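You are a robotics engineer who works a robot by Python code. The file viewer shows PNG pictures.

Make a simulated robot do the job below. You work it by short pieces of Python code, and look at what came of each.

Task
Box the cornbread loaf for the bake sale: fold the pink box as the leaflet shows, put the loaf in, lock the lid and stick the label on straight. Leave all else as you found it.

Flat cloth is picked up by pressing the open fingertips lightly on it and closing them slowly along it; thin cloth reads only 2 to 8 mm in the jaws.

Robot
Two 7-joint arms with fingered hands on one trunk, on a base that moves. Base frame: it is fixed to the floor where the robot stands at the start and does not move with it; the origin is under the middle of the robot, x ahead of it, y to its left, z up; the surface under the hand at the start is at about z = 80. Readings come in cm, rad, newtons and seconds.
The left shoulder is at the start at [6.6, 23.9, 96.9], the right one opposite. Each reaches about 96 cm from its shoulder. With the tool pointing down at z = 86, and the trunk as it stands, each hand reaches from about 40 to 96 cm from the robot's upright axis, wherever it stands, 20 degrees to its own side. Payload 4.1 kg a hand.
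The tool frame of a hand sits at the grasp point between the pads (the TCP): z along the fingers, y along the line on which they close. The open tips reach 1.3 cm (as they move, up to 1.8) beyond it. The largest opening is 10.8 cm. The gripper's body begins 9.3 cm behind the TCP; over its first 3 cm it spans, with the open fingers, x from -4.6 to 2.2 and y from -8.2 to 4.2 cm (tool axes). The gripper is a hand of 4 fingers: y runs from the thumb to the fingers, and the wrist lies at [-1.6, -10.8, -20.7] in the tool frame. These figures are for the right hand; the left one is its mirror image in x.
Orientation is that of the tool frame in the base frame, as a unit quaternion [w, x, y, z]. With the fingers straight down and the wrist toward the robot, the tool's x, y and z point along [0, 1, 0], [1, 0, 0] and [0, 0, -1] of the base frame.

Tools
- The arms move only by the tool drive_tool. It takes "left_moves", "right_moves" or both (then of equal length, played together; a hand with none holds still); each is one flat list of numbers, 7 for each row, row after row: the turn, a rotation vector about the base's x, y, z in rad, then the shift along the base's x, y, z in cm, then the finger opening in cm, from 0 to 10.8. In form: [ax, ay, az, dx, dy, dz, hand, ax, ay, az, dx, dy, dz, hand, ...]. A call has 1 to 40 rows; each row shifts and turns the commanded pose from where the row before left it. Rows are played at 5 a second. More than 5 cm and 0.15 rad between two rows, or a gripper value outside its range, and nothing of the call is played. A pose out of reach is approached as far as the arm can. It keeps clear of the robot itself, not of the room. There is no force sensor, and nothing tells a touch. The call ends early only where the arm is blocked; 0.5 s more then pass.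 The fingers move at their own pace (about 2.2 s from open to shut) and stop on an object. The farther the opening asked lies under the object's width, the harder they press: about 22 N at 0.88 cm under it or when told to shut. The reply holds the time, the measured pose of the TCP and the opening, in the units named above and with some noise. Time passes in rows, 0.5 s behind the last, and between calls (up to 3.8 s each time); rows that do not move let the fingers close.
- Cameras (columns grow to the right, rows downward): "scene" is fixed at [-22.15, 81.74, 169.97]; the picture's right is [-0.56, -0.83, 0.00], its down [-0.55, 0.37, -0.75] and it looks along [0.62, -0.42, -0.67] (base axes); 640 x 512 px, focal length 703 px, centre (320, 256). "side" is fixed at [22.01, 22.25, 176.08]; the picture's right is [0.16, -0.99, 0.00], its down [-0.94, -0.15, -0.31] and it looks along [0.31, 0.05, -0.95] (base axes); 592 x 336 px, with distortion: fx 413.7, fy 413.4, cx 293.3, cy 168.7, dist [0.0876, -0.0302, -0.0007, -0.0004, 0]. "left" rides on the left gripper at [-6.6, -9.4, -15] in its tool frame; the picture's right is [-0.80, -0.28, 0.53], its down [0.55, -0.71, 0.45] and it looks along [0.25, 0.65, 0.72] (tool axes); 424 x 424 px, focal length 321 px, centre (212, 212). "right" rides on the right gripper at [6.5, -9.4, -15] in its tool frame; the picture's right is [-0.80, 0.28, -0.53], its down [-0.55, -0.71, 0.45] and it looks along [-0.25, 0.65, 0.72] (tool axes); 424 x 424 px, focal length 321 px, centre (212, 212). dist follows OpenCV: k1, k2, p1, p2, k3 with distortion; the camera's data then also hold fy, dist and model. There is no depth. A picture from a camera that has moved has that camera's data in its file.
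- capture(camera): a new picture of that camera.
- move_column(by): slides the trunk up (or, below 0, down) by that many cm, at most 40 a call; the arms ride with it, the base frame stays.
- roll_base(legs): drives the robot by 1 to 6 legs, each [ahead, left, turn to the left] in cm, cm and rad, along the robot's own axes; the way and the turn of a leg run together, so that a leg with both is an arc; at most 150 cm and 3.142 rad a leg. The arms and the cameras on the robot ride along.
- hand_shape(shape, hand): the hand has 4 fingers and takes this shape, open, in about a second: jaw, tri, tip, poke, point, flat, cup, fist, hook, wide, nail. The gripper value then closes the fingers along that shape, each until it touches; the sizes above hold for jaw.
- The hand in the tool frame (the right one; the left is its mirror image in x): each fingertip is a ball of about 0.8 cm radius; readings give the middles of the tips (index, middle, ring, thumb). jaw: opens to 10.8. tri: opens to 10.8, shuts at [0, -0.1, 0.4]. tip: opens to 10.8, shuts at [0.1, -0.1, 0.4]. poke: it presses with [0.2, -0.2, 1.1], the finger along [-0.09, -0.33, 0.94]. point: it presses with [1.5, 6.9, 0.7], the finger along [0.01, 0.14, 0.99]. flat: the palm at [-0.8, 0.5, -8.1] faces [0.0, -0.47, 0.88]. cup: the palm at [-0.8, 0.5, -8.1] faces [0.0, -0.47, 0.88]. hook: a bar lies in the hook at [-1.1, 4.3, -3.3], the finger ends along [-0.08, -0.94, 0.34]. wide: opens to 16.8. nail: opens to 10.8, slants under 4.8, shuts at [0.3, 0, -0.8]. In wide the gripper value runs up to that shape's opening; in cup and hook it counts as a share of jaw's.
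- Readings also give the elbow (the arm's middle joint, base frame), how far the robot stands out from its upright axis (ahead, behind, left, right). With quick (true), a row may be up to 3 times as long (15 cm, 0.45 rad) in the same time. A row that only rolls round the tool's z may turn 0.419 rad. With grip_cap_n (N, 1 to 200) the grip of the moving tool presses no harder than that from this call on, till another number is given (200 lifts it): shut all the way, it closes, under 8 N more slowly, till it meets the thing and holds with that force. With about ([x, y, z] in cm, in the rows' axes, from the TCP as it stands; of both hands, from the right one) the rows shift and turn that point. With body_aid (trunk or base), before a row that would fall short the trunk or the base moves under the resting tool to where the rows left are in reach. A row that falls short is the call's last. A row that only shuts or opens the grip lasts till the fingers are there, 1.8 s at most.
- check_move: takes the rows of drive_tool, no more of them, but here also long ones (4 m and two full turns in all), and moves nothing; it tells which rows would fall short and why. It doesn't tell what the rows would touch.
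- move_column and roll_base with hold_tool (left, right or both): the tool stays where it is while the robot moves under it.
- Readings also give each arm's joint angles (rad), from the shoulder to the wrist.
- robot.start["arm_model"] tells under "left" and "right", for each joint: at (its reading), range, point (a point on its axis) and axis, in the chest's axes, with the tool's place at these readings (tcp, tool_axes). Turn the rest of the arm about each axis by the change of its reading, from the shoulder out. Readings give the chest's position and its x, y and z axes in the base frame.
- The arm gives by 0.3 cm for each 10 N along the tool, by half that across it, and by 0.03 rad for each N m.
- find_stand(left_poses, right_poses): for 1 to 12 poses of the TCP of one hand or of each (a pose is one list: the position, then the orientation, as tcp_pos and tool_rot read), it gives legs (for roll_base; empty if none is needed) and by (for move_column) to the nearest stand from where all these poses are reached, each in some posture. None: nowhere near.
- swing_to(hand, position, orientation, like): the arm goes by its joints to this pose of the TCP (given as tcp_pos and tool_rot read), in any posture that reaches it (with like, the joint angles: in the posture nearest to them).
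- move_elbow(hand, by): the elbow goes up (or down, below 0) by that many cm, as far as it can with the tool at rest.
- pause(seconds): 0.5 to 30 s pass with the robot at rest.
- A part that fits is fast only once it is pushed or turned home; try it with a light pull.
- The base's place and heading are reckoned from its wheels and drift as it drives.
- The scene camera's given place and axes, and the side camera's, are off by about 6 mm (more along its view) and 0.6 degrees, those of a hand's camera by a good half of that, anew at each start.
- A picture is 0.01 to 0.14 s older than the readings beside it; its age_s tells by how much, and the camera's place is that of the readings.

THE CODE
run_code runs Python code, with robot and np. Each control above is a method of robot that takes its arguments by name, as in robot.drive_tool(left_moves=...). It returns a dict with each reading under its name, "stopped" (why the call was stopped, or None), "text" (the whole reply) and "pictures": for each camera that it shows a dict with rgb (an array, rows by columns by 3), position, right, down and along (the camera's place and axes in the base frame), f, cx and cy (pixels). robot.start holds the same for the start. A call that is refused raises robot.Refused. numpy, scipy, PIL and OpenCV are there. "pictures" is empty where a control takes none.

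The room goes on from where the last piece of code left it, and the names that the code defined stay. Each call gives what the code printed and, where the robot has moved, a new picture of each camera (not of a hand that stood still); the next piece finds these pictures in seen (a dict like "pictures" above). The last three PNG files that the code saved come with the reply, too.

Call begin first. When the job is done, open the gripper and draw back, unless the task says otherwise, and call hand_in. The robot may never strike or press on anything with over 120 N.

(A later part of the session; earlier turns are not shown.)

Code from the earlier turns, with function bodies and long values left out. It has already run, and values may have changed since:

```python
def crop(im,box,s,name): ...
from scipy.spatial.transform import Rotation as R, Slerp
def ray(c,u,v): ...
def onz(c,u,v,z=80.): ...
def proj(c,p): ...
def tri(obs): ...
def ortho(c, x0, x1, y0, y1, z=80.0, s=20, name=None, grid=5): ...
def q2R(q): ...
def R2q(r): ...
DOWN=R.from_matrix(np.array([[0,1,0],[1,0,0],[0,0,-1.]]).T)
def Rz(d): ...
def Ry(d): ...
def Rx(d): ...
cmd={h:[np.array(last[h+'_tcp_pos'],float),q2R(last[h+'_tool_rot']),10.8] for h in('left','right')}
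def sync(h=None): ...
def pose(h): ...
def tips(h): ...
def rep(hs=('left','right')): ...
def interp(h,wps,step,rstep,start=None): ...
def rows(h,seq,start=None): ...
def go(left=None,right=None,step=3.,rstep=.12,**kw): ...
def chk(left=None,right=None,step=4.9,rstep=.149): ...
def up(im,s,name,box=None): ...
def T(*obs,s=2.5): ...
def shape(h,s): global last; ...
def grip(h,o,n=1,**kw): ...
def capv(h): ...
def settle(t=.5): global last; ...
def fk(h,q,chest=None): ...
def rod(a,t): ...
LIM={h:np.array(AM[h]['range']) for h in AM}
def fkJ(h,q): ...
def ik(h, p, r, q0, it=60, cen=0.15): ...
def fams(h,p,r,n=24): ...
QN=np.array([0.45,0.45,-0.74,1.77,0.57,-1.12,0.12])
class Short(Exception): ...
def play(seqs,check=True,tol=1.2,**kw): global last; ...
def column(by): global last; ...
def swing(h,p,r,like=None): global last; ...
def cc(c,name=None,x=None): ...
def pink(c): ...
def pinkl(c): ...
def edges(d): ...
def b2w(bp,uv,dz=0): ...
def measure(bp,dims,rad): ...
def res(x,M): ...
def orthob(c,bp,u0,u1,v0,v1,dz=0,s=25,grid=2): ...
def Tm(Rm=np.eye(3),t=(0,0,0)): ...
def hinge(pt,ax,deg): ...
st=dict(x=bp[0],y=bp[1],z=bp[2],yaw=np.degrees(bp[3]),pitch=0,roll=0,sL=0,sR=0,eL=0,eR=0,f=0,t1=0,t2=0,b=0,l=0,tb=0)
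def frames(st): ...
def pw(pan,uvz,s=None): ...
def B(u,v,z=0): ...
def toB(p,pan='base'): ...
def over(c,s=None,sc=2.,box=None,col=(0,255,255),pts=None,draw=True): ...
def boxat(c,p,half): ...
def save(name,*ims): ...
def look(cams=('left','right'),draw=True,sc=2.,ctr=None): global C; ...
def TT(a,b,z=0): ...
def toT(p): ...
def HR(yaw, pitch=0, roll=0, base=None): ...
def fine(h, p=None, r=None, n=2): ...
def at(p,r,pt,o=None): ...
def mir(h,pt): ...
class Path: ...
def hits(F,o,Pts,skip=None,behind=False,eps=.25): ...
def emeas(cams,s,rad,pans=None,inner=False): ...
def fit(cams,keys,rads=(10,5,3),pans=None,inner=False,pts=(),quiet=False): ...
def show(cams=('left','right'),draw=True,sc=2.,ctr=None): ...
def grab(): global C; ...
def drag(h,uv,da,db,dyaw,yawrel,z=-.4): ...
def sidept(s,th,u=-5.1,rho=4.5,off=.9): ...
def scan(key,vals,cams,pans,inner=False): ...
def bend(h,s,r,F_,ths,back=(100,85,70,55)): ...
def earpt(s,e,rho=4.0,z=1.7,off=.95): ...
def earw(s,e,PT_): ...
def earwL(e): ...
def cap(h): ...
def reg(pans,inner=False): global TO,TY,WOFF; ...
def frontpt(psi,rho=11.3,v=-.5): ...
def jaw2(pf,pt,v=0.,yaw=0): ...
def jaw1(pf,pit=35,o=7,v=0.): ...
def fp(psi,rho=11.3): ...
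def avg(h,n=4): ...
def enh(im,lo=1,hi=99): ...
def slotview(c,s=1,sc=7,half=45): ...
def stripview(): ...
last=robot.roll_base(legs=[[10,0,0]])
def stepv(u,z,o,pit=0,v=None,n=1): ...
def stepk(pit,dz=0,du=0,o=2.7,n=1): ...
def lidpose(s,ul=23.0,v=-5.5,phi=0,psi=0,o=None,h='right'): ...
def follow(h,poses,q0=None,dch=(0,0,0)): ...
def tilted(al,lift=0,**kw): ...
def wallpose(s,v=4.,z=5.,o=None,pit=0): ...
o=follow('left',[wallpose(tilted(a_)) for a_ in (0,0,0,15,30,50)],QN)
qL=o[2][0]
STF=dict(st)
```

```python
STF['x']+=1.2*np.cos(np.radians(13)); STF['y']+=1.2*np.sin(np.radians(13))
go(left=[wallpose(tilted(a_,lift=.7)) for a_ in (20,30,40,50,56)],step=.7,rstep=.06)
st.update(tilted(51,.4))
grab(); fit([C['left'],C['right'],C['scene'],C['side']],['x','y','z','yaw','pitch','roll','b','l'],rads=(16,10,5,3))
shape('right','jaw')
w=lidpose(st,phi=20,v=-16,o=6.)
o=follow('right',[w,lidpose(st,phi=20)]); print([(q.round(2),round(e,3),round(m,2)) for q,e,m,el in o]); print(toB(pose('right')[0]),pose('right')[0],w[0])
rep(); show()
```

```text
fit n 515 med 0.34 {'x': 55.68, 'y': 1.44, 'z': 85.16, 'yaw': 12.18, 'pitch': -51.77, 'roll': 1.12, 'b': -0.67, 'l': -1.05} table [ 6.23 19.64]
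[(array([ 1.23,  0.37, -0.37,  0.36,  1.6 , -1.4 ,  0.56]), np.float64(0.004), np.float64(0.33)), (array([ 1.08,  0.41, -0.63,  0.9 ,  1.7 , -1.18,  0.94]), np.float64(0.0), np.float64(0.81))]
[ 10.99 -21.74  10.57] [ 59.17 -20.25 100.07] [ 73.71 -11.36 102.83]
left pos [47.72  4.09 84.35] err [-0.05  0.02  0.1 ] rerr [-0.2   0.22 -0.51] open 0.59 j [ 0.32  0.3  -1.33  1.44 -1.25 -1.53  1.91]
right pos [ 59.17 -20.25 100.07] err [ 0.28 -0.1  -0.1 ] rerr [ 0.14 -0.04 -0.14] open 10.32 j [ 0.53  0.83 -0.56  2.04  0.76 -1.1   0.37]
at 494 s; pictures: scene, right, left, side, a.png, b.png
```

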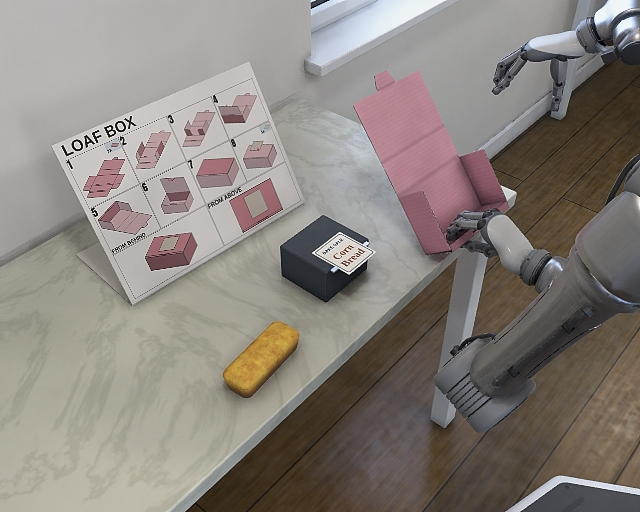

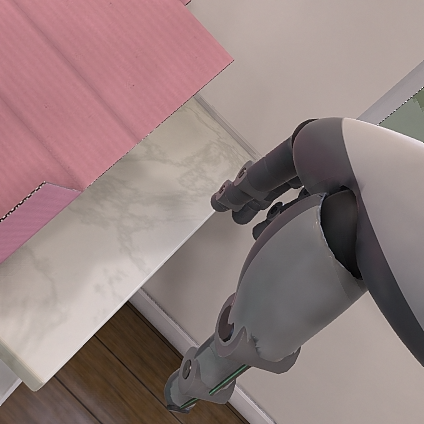

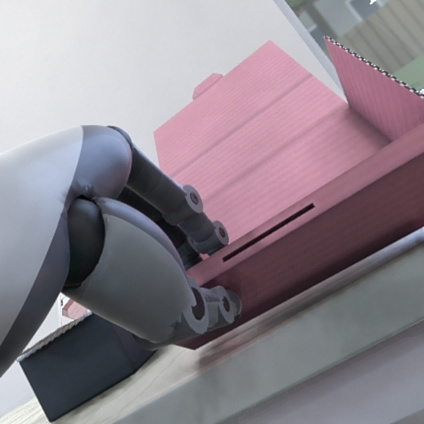

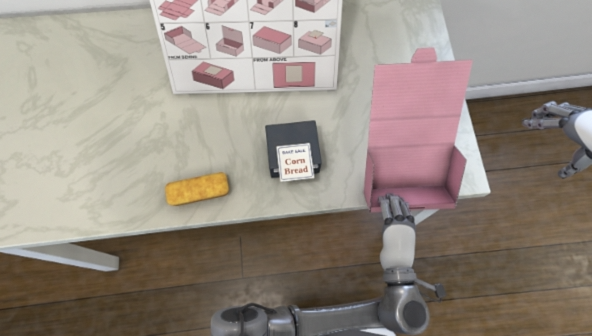

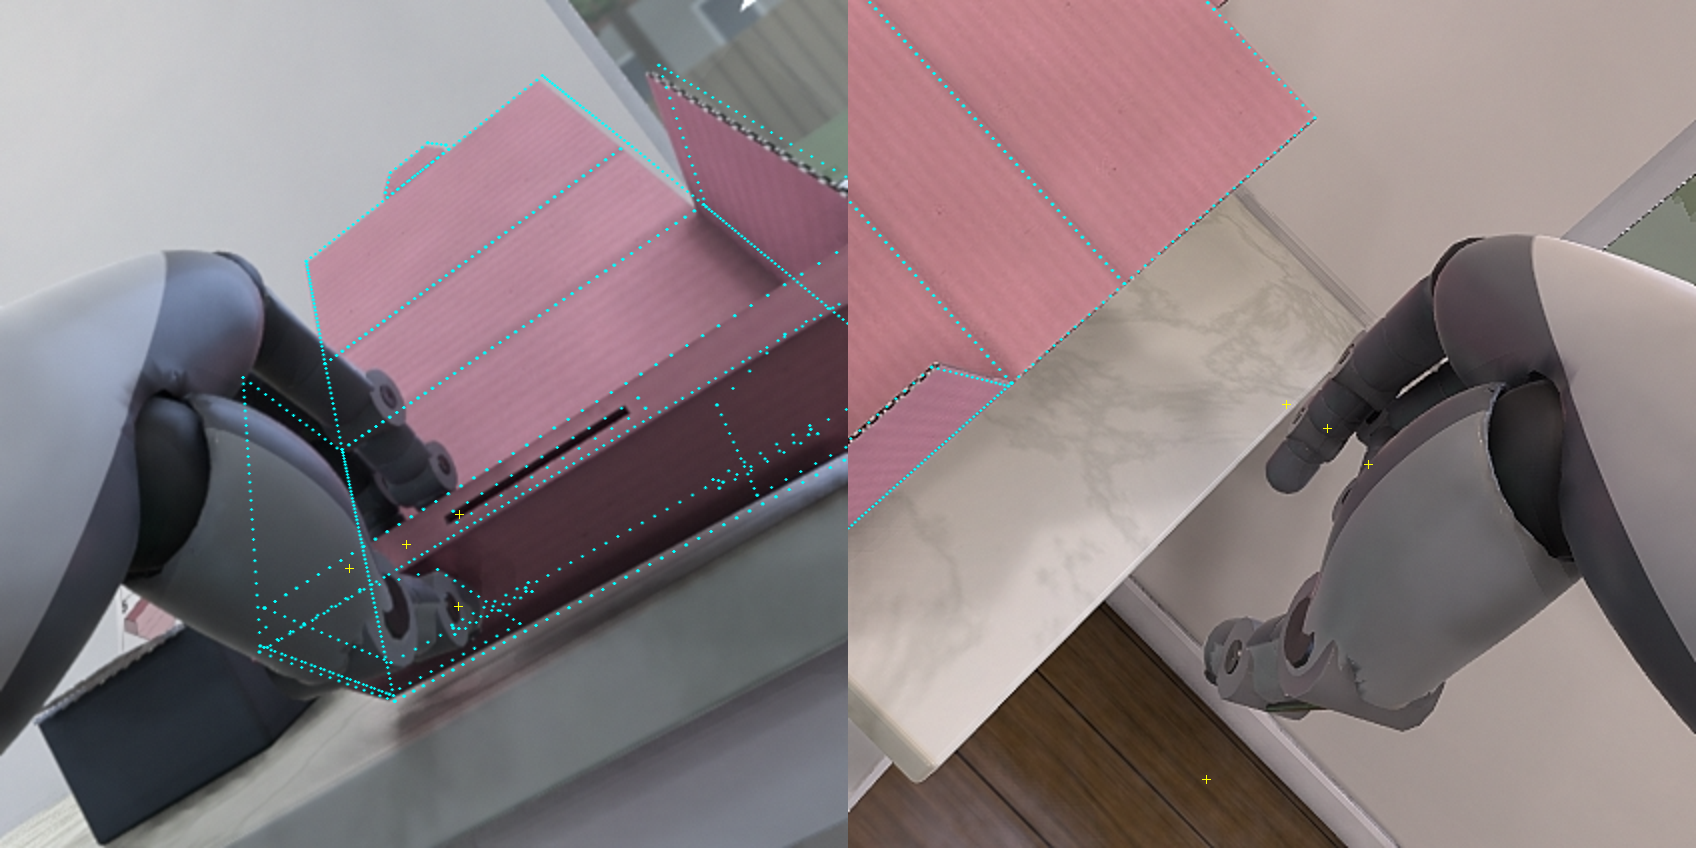

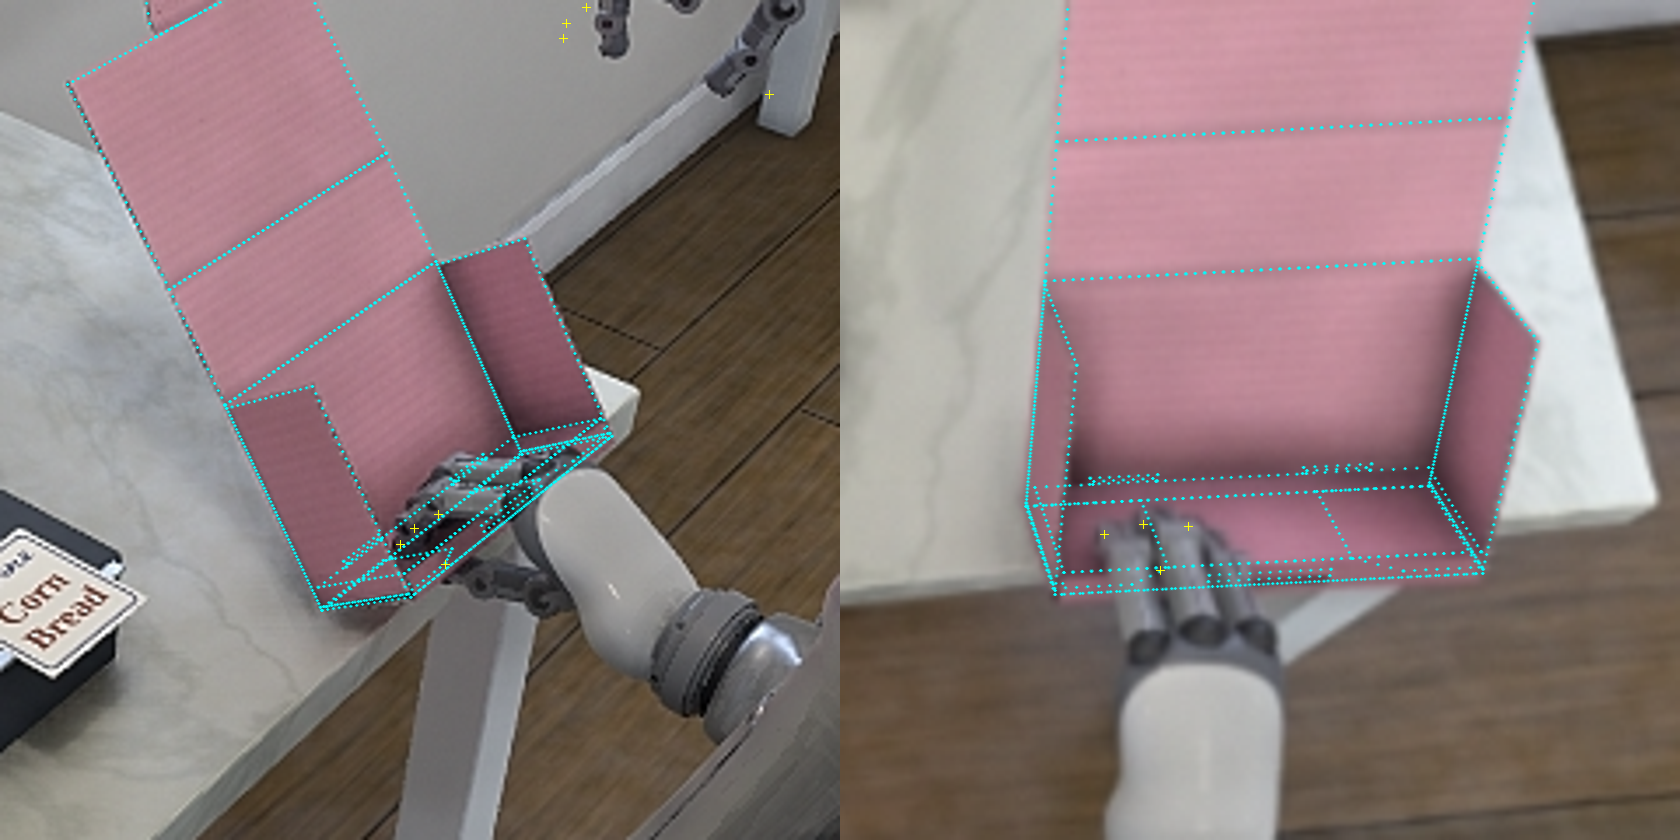

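```python
PH=12
go(right=[lidpose(st,ul=21,v=-16,phi=PH,o=5.),lidpose(st,ul=22.8,v=-12.5,phi=PH,o=5.)],step=2.5,rstep=.1)
fine('right')
grab(); fit([C['left'],C['right'],C['scene'],C['side']],['x','y','z','yaw','pitch','roll'],rads=(6,4,3))
rep(); print(toB(tips('right'))); show(ctr=B(15,0,0))
```

```text
fit n 568 med 0.68 {'x': 55.98, 'y': 1.69, 'z': 84.88, 'yaw': 12.85, 'pitch': -51.35, 'roll': 1.4} table [ 6.59 19.8 ]
left pos [47.61  4.21 84.36] err [-0.16  0.14  0.11] rerr [-0.24  0.25 -0.45] open 0.59 j [ 0.32  0.3  -1.33  1.45 -1.25 -1.53  1.91]
right pos [ 72.78  -7.99 102.62] err [ 0.02  0.   -0.06] rerr [ 0.23 -0.11 -0.31] open 4.99 j [ 0.97  0.4  -0.31  0.89  1.57 -1.29  0.9 ]
[[ 23.38 -12.72  -3.02]
 [ 21.59 -12.99  -2.9 ]
 [ 20.09 -13.76  -2.99]
 [ 22.48 -12.87   3.62]]
at 500 s; pictures: scene, right, side, a.png, b.png
```

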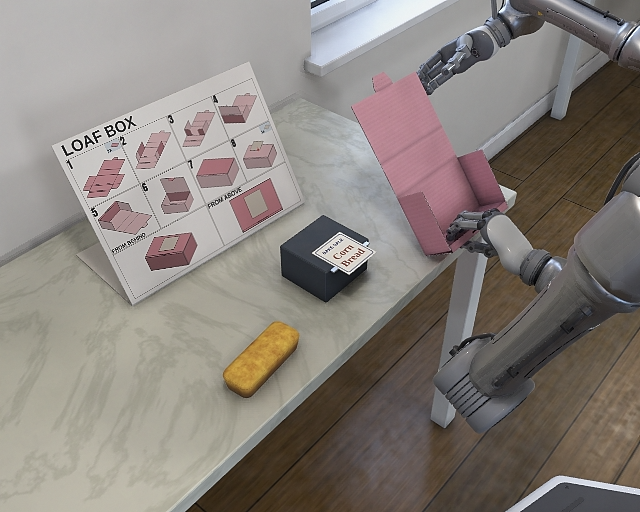

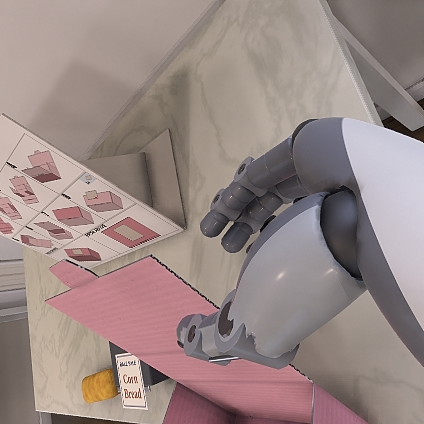

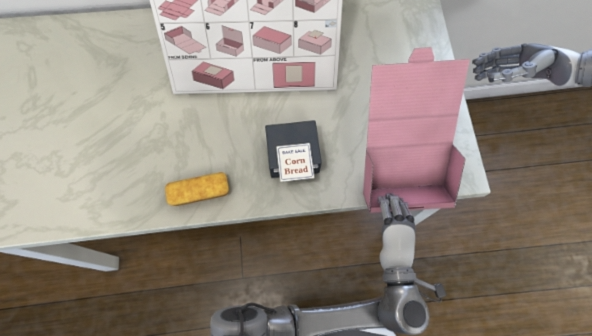

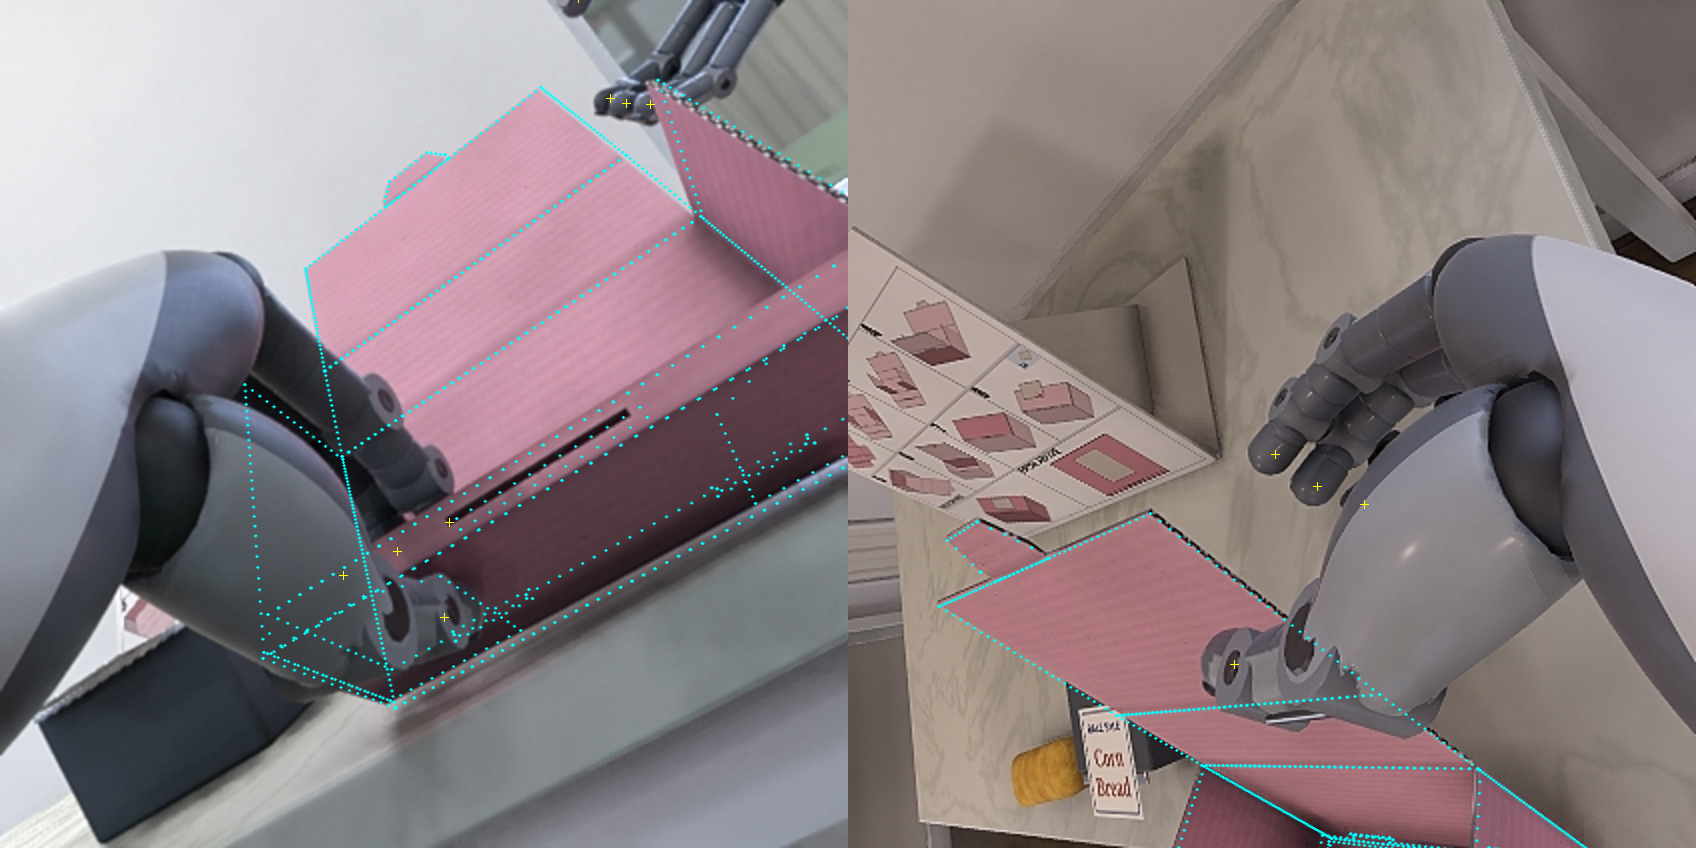

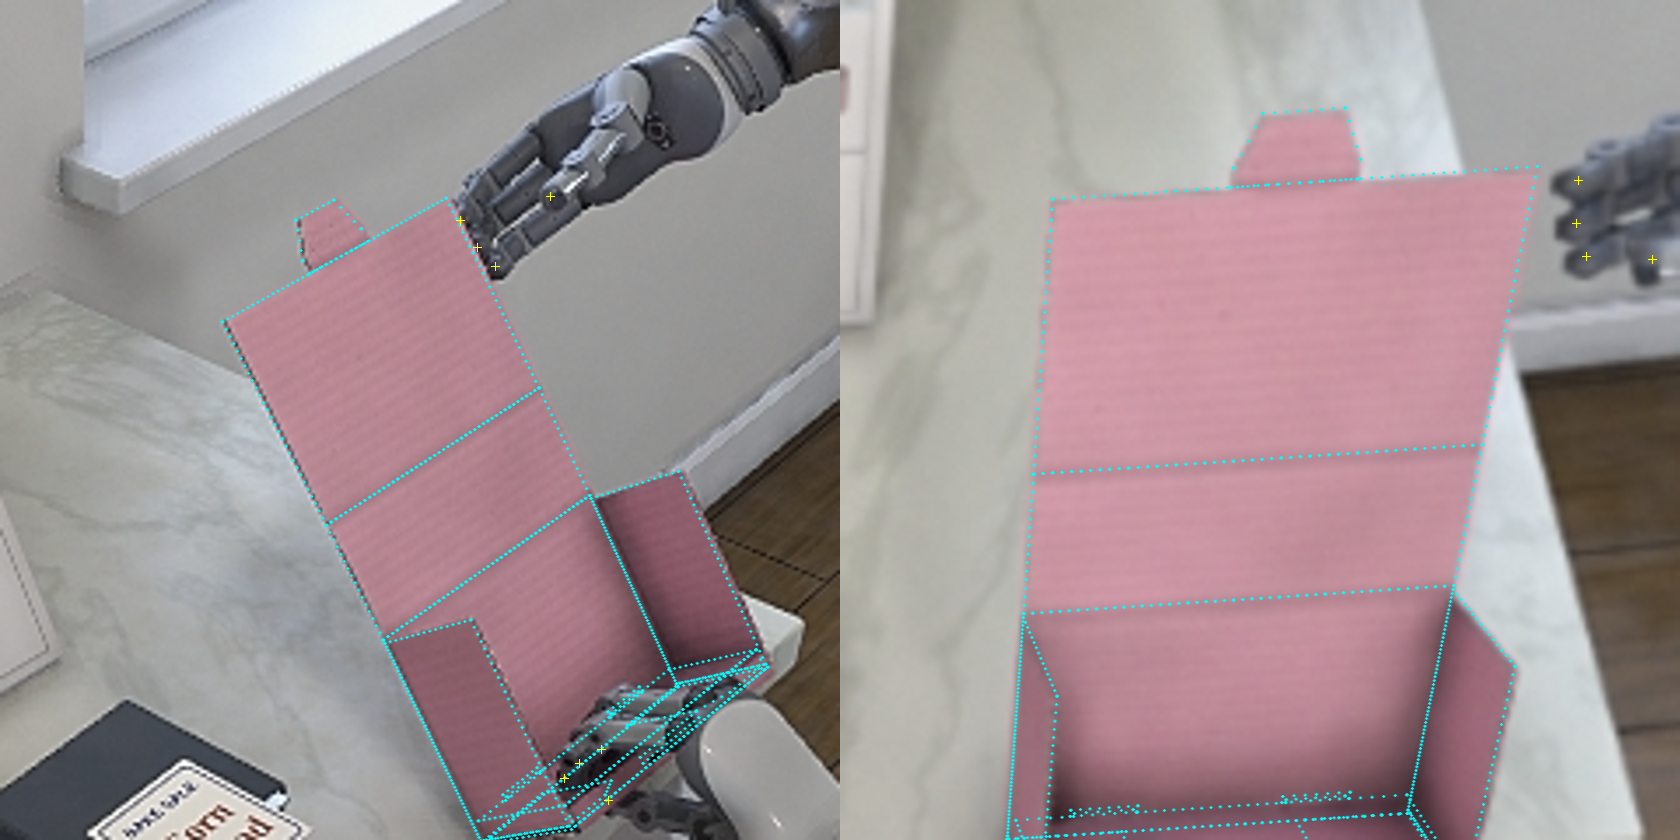

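```python
UL,VL=22.8,-5.2
go(right=[lidpose(st,ul=UL,v=VL,phi=PH,o=4.)],step=1.5)
grip('right',0,1,grip_cap_n=15); grip('right',0,2)
print(last['right_opening'],toB(tips('right')))
path=[(44,10,4,4),(35,21,8,3),(26,30,12,2),(17,40,16,0),(8,50,20,-2),(0,60,24,-5)]
Ls=[];Rs=[]
for a_,b_,l_,ex in path:
    lf=.6*min(1,a_/20); s=tilted(a_,lf*.6,b=b_,l=l_)
    Ls.append(wallpose(tilted(a_,lf),pit=ex)); Rs.append(lidpose(s,ul=UL,v=VL,phi=PH))
def both(Ls,Rs,n=3,**kw):
    # play waypoints of both hands in step
    a=[];b=[];sl=cmd['left'];sr=cmd['right']
    for wl,wr in zip(Ls,Rs):
        for h,w,s0,out in(('left',wl,sl,a),('right',wr,sr,b)):
            p0,r0,o0=out[-1] if out else s0; rv=(w[1]*r0.inv()).as_rotvec(); o1=o0 if w[2] is None else w[2]
            out+= [(p0+(w[0]-p0)*i/n,R.from_rotvec(rv*i/n)*r0,o1) for i in range(1,n+1)]
    return play({'left':a,'right':b},**kw)
both(Ls[:3],Rs[:3],4)
st.update(tilted(26,.4,b=30,l=12)); grab(); fit([C['left'],C['right'],C['scene'],C['side']],['x','y','z','yaw','pitch','roll','b','l'],rads=(16,10,5,3))
rep(); show(ctr=B(8,0,4))
```

```text
0.0 [[23.31 -4.88 -0.63]
 [21.52 -5.29 -0.5 ]
 [19.94 -6.04 -0.53]
 [22.68 -5.14  0.71]]
fit n 499 med 0.34 {'x': 57.63, 'y': 2.2, 'z': 83.49, 'yaw': 12.48, 'pitch': -27.76, 'roll': -0.91, 'b': 28.61, 'l': 10.19} table [ 8.31 19.83]
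left pos [50.04  4.68 85.66] err [0.03 0.09 0.06] rerr [-0.04  0.08  0.1 ] open 0.4 j [ 0.34  0.3  -1.14  1.75 -0.7  -1.49  1.51]
right pos [ 71.88   0.01 100.59] err [-0.17  0.08 -0.14] rerr [ 0.58 -0.1  -0.19] open 0.0 j [ 0.86  0.3  -0.33  1.05  1.52 -1.03  0.71]
at 508 s; pictures: scene, right, left, side, a.png, b.png
```

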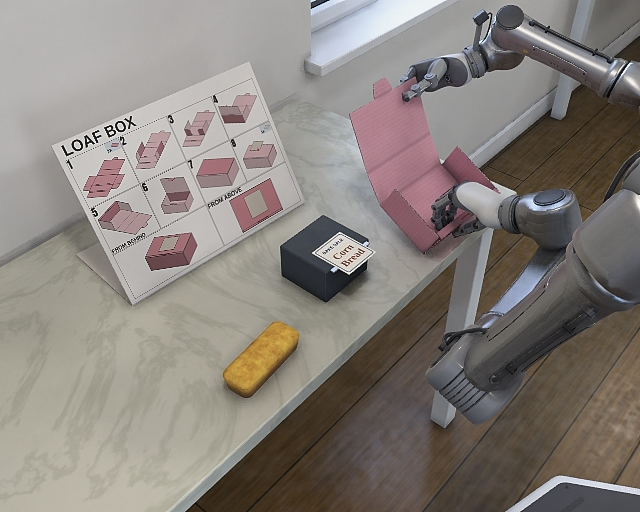

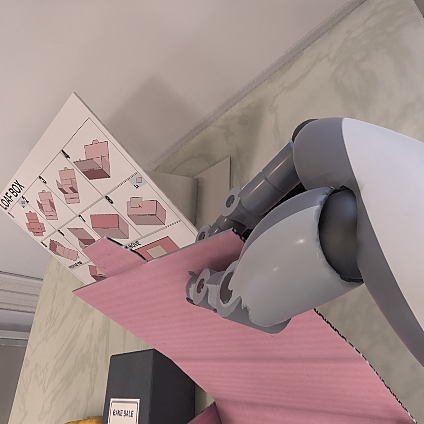

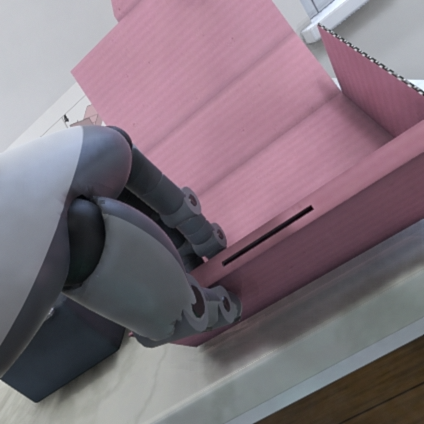

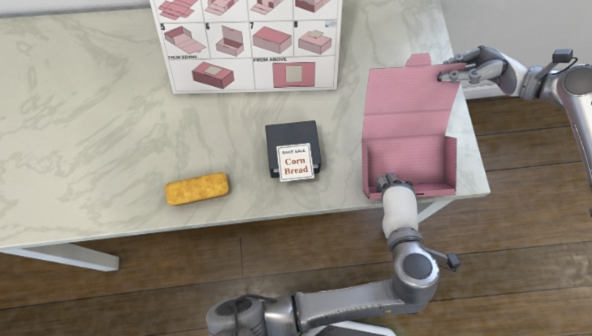

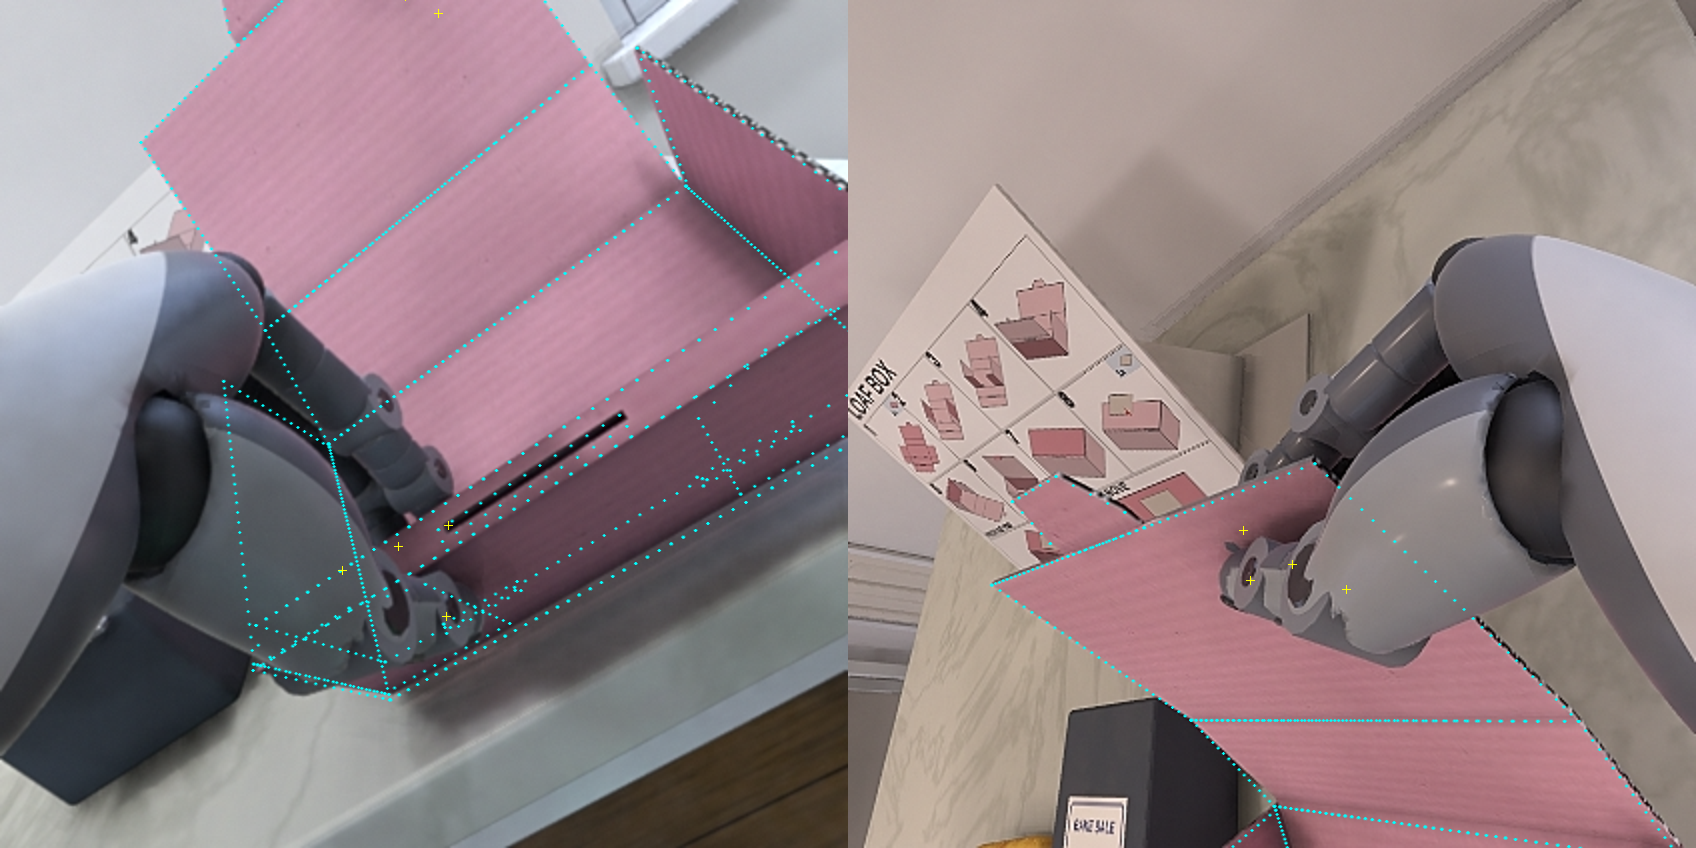

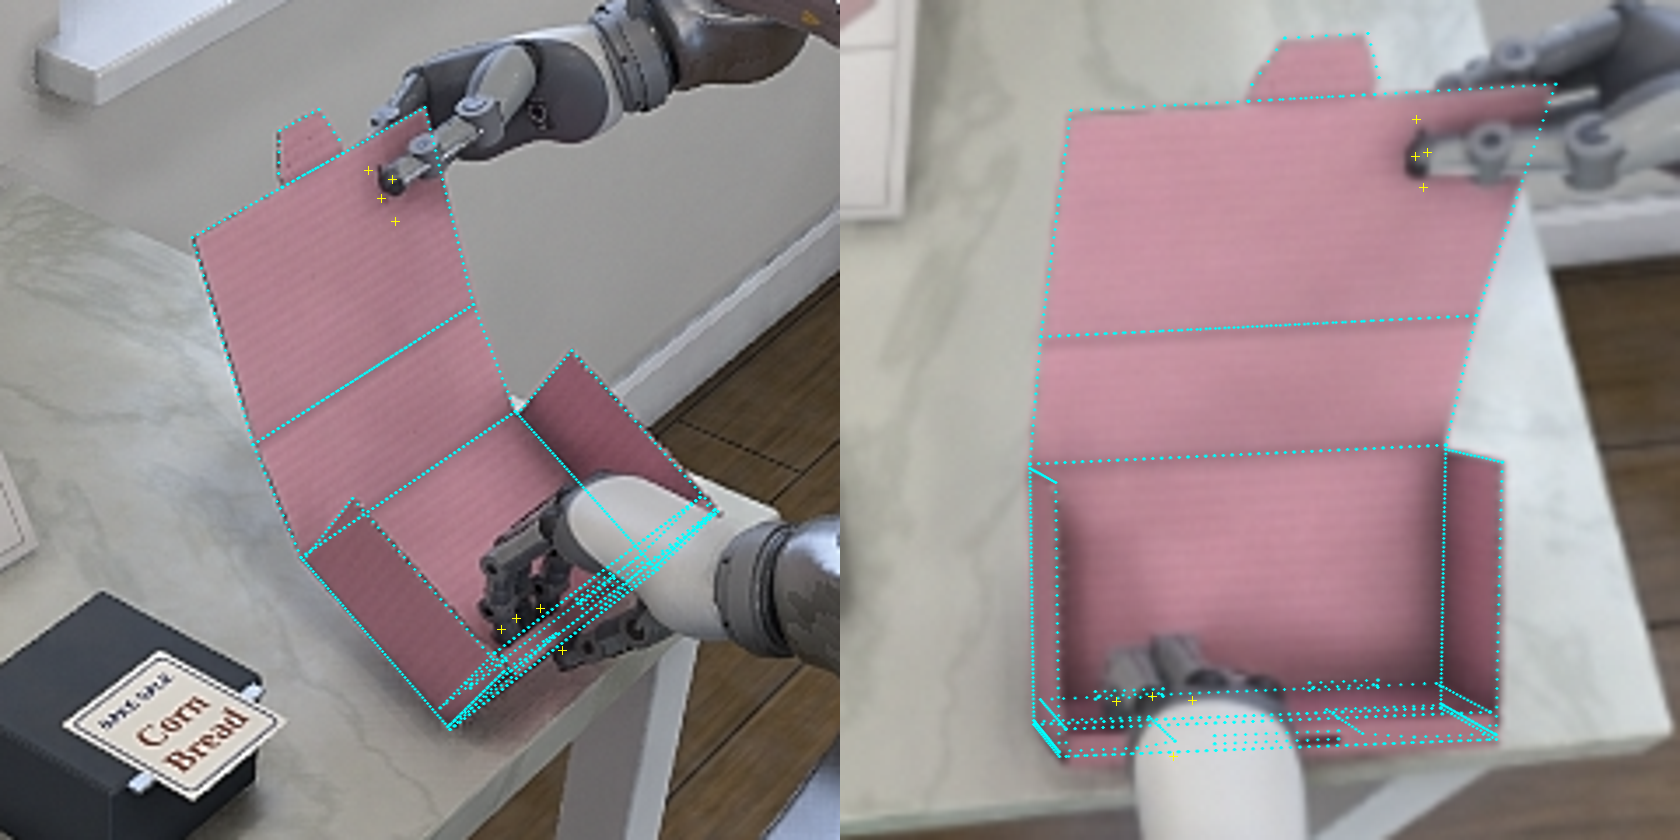

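```python
both(Ls[3:],Rs[3:],4)
both([wallpose(tilted(0,0),pit=-3)],[lidpose(tilted(0,0,b=76,l=26),ul=UL,v=VL,phi=PH)],6)
st.update(tilted(0,0,b=76,l=26)); grab(); fit([C['left'],C['right'],C['scene'],C['side']],['x','y','z','yaw','pitch','roll','b','l'],rads=(16,10,5,3))
rep(); show(ctr=B(3,0,6))
```

```text
fit n 370 med 0.51 {'x': 58.29, 'y': 2.47, 'z': 80.16, 'yaw': 12.24, 'pitch': -1.35, 'roll': 0.63, 'b': 83.37, 'l': 12.24} table [ 9.02 19.91]
left pos [52.43  5.29 85.24] err [0.14 0.17 0.07] rerr [-0.1   0.33  0.05] open 0.47 j [ 0.46  0.24 -0.85  1.78 -0.05 -1.65  1.2 ]
right pos [65.58 -1.52 96.41] err [-0.16  0.02  0.07] rerr [ 0.02  0.35 -0.15] open 0.0 j [ 0.56  0.22 -0.14  1.26  1.69 -0.92 -0.02]
at 513 s; pictures: scene, right, left, side, a.png, b.png
```

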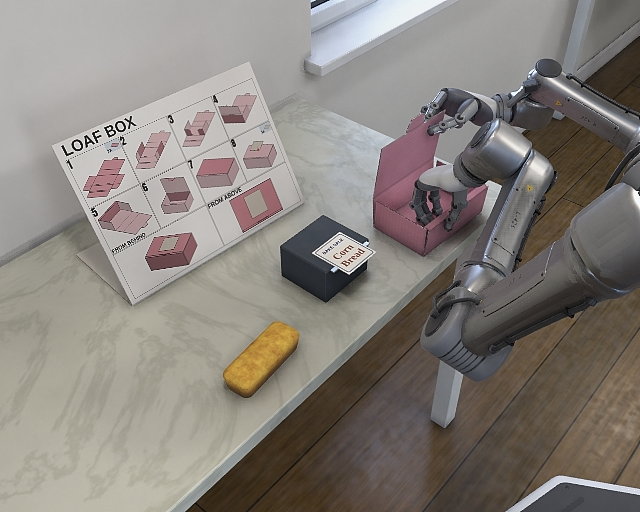

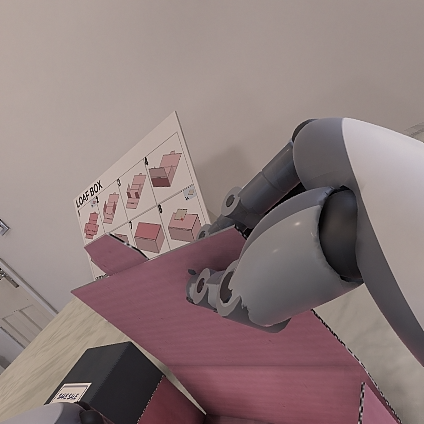

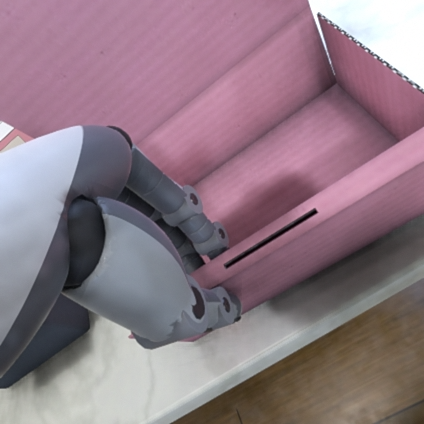

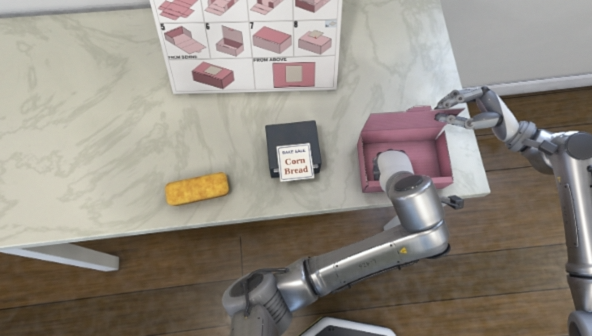

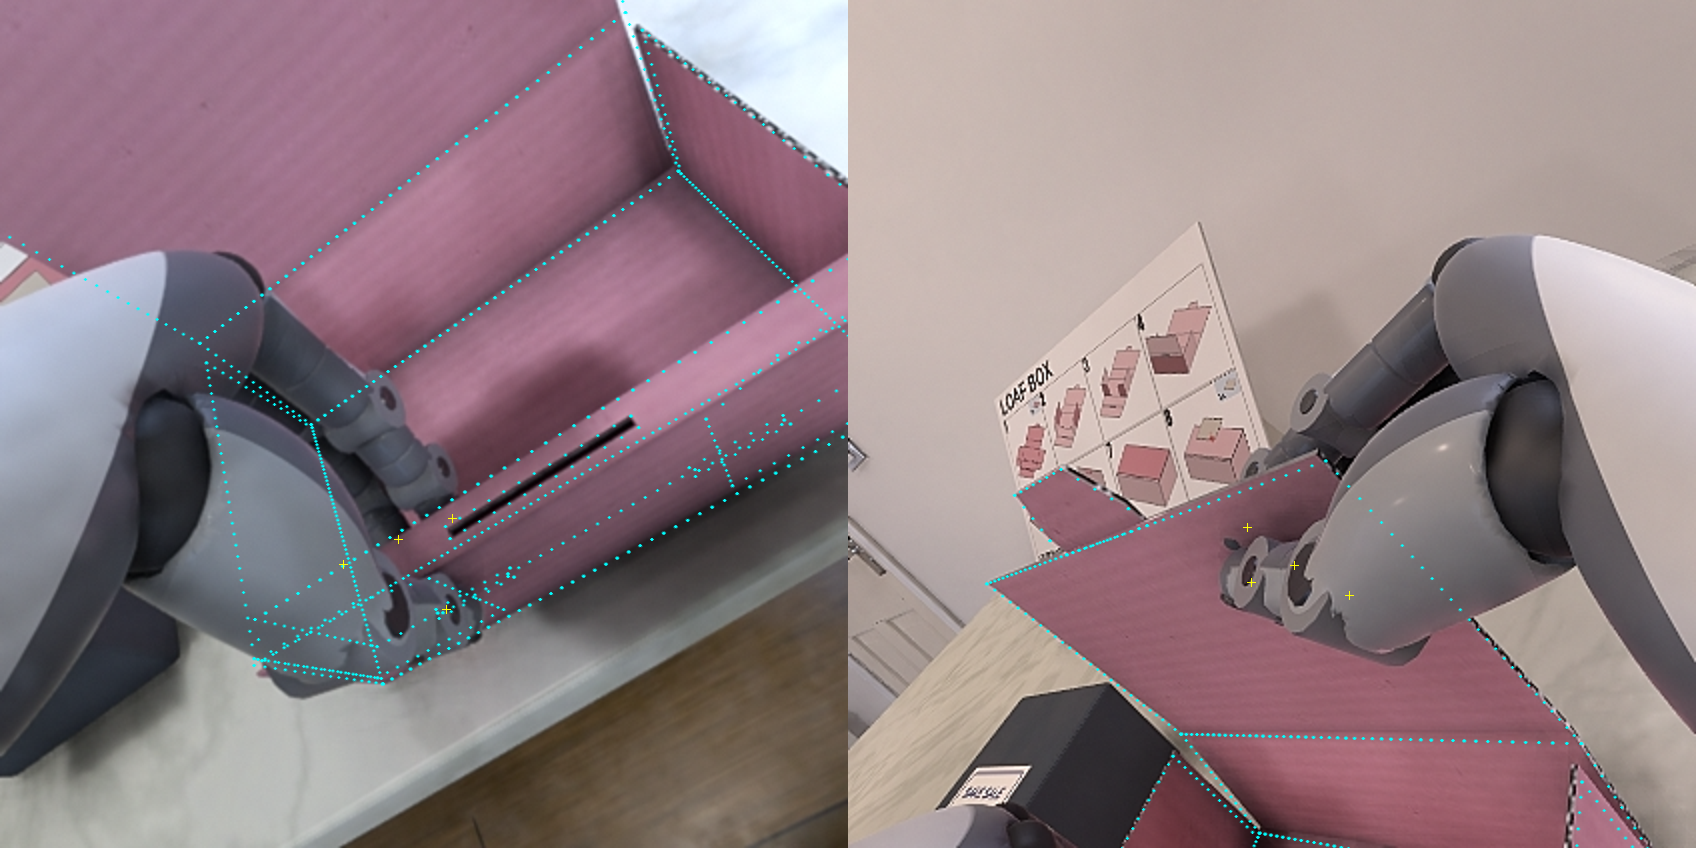

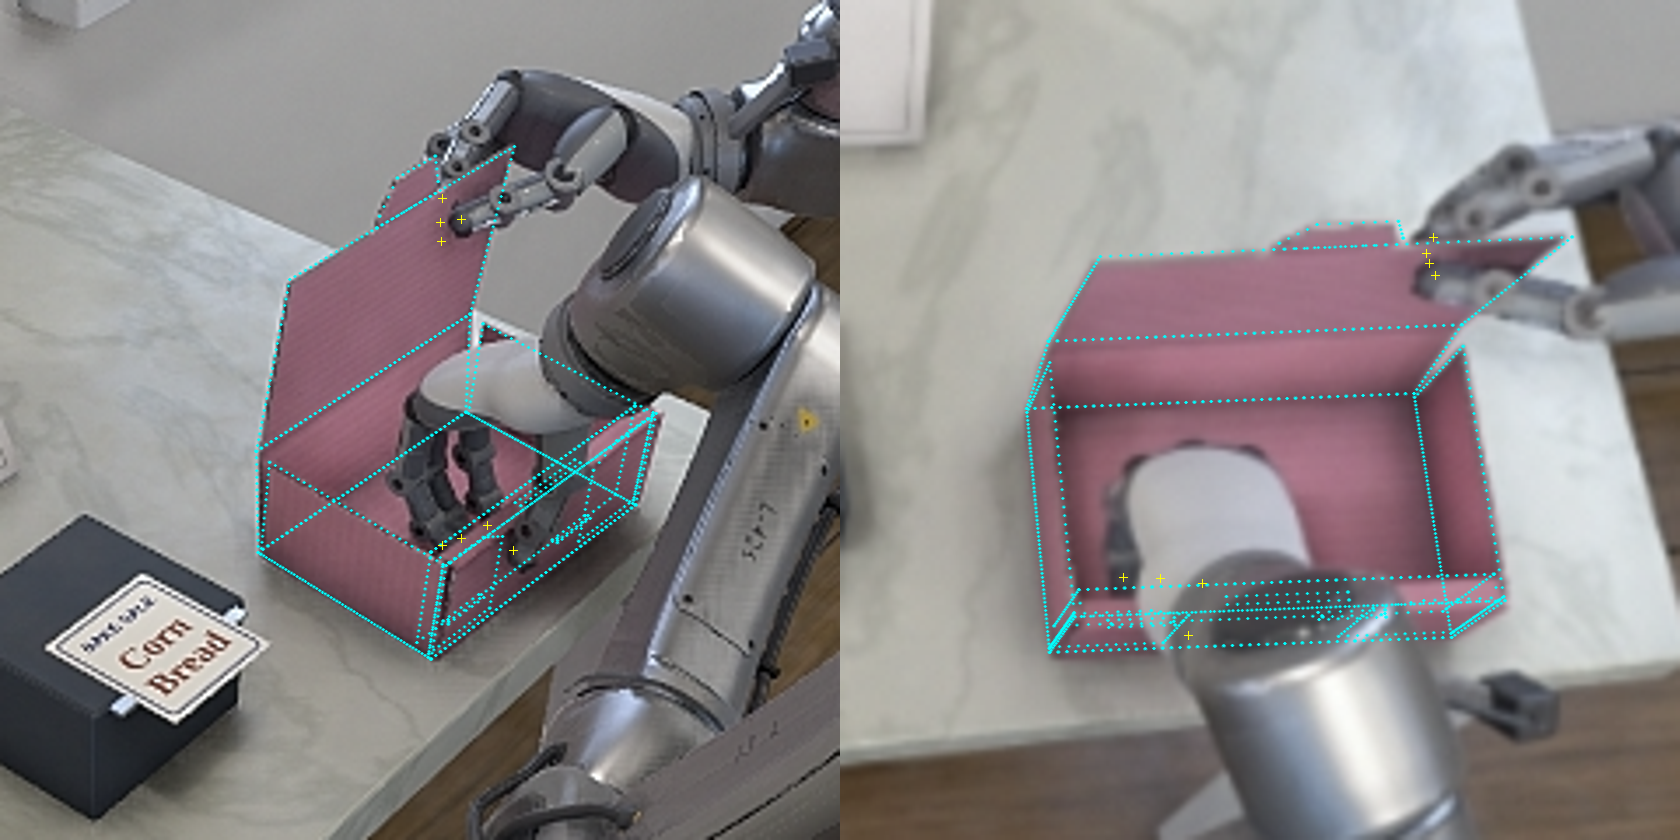

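```python
go(right=[lidpose(tilted(0,0,b=88,l=26),ul=UL,v=VL,phi=PH)],step=.5,rstep=.04)
st.update(b=91,l=20); grab(); fit([C['left'],C['right'],C['scene'],C['side']],['x','y','z','yaw','pitch','roll','b','l'],rads=(16,10,5,3))
rep(); show(ctr=B(3,0,6),draw=False)
```

```text
fit n 402 med 0.52 {'x': 58.26, 'y': 2.28, 'z': 79.94, 'yaw': 11.31, 'pitch': -1.31, 'roll': 1.04, 'b': 91.47, 'l': 19.17} table [ 8.94 19.73]
left pos [52.39  5.32 85.22] err [0.1  0.2  0.05] rerr [-0.1   0.33  0.05] open 0.48 j [ 0.46  0.24 -0.85  1.78 -0.05 -1.65  1.2 ]
right pos [62.19 -2.38 95.88] err [-0.28 -0.08 -0.05] rerr [ 0.22 -0.22  0.42] open 0.0 j [ 0.47  0.23 -0.11  1.3   1.86 -0.95 -0.33]
at 515 s; pictures: scene, right, side, a.png, b.png
```

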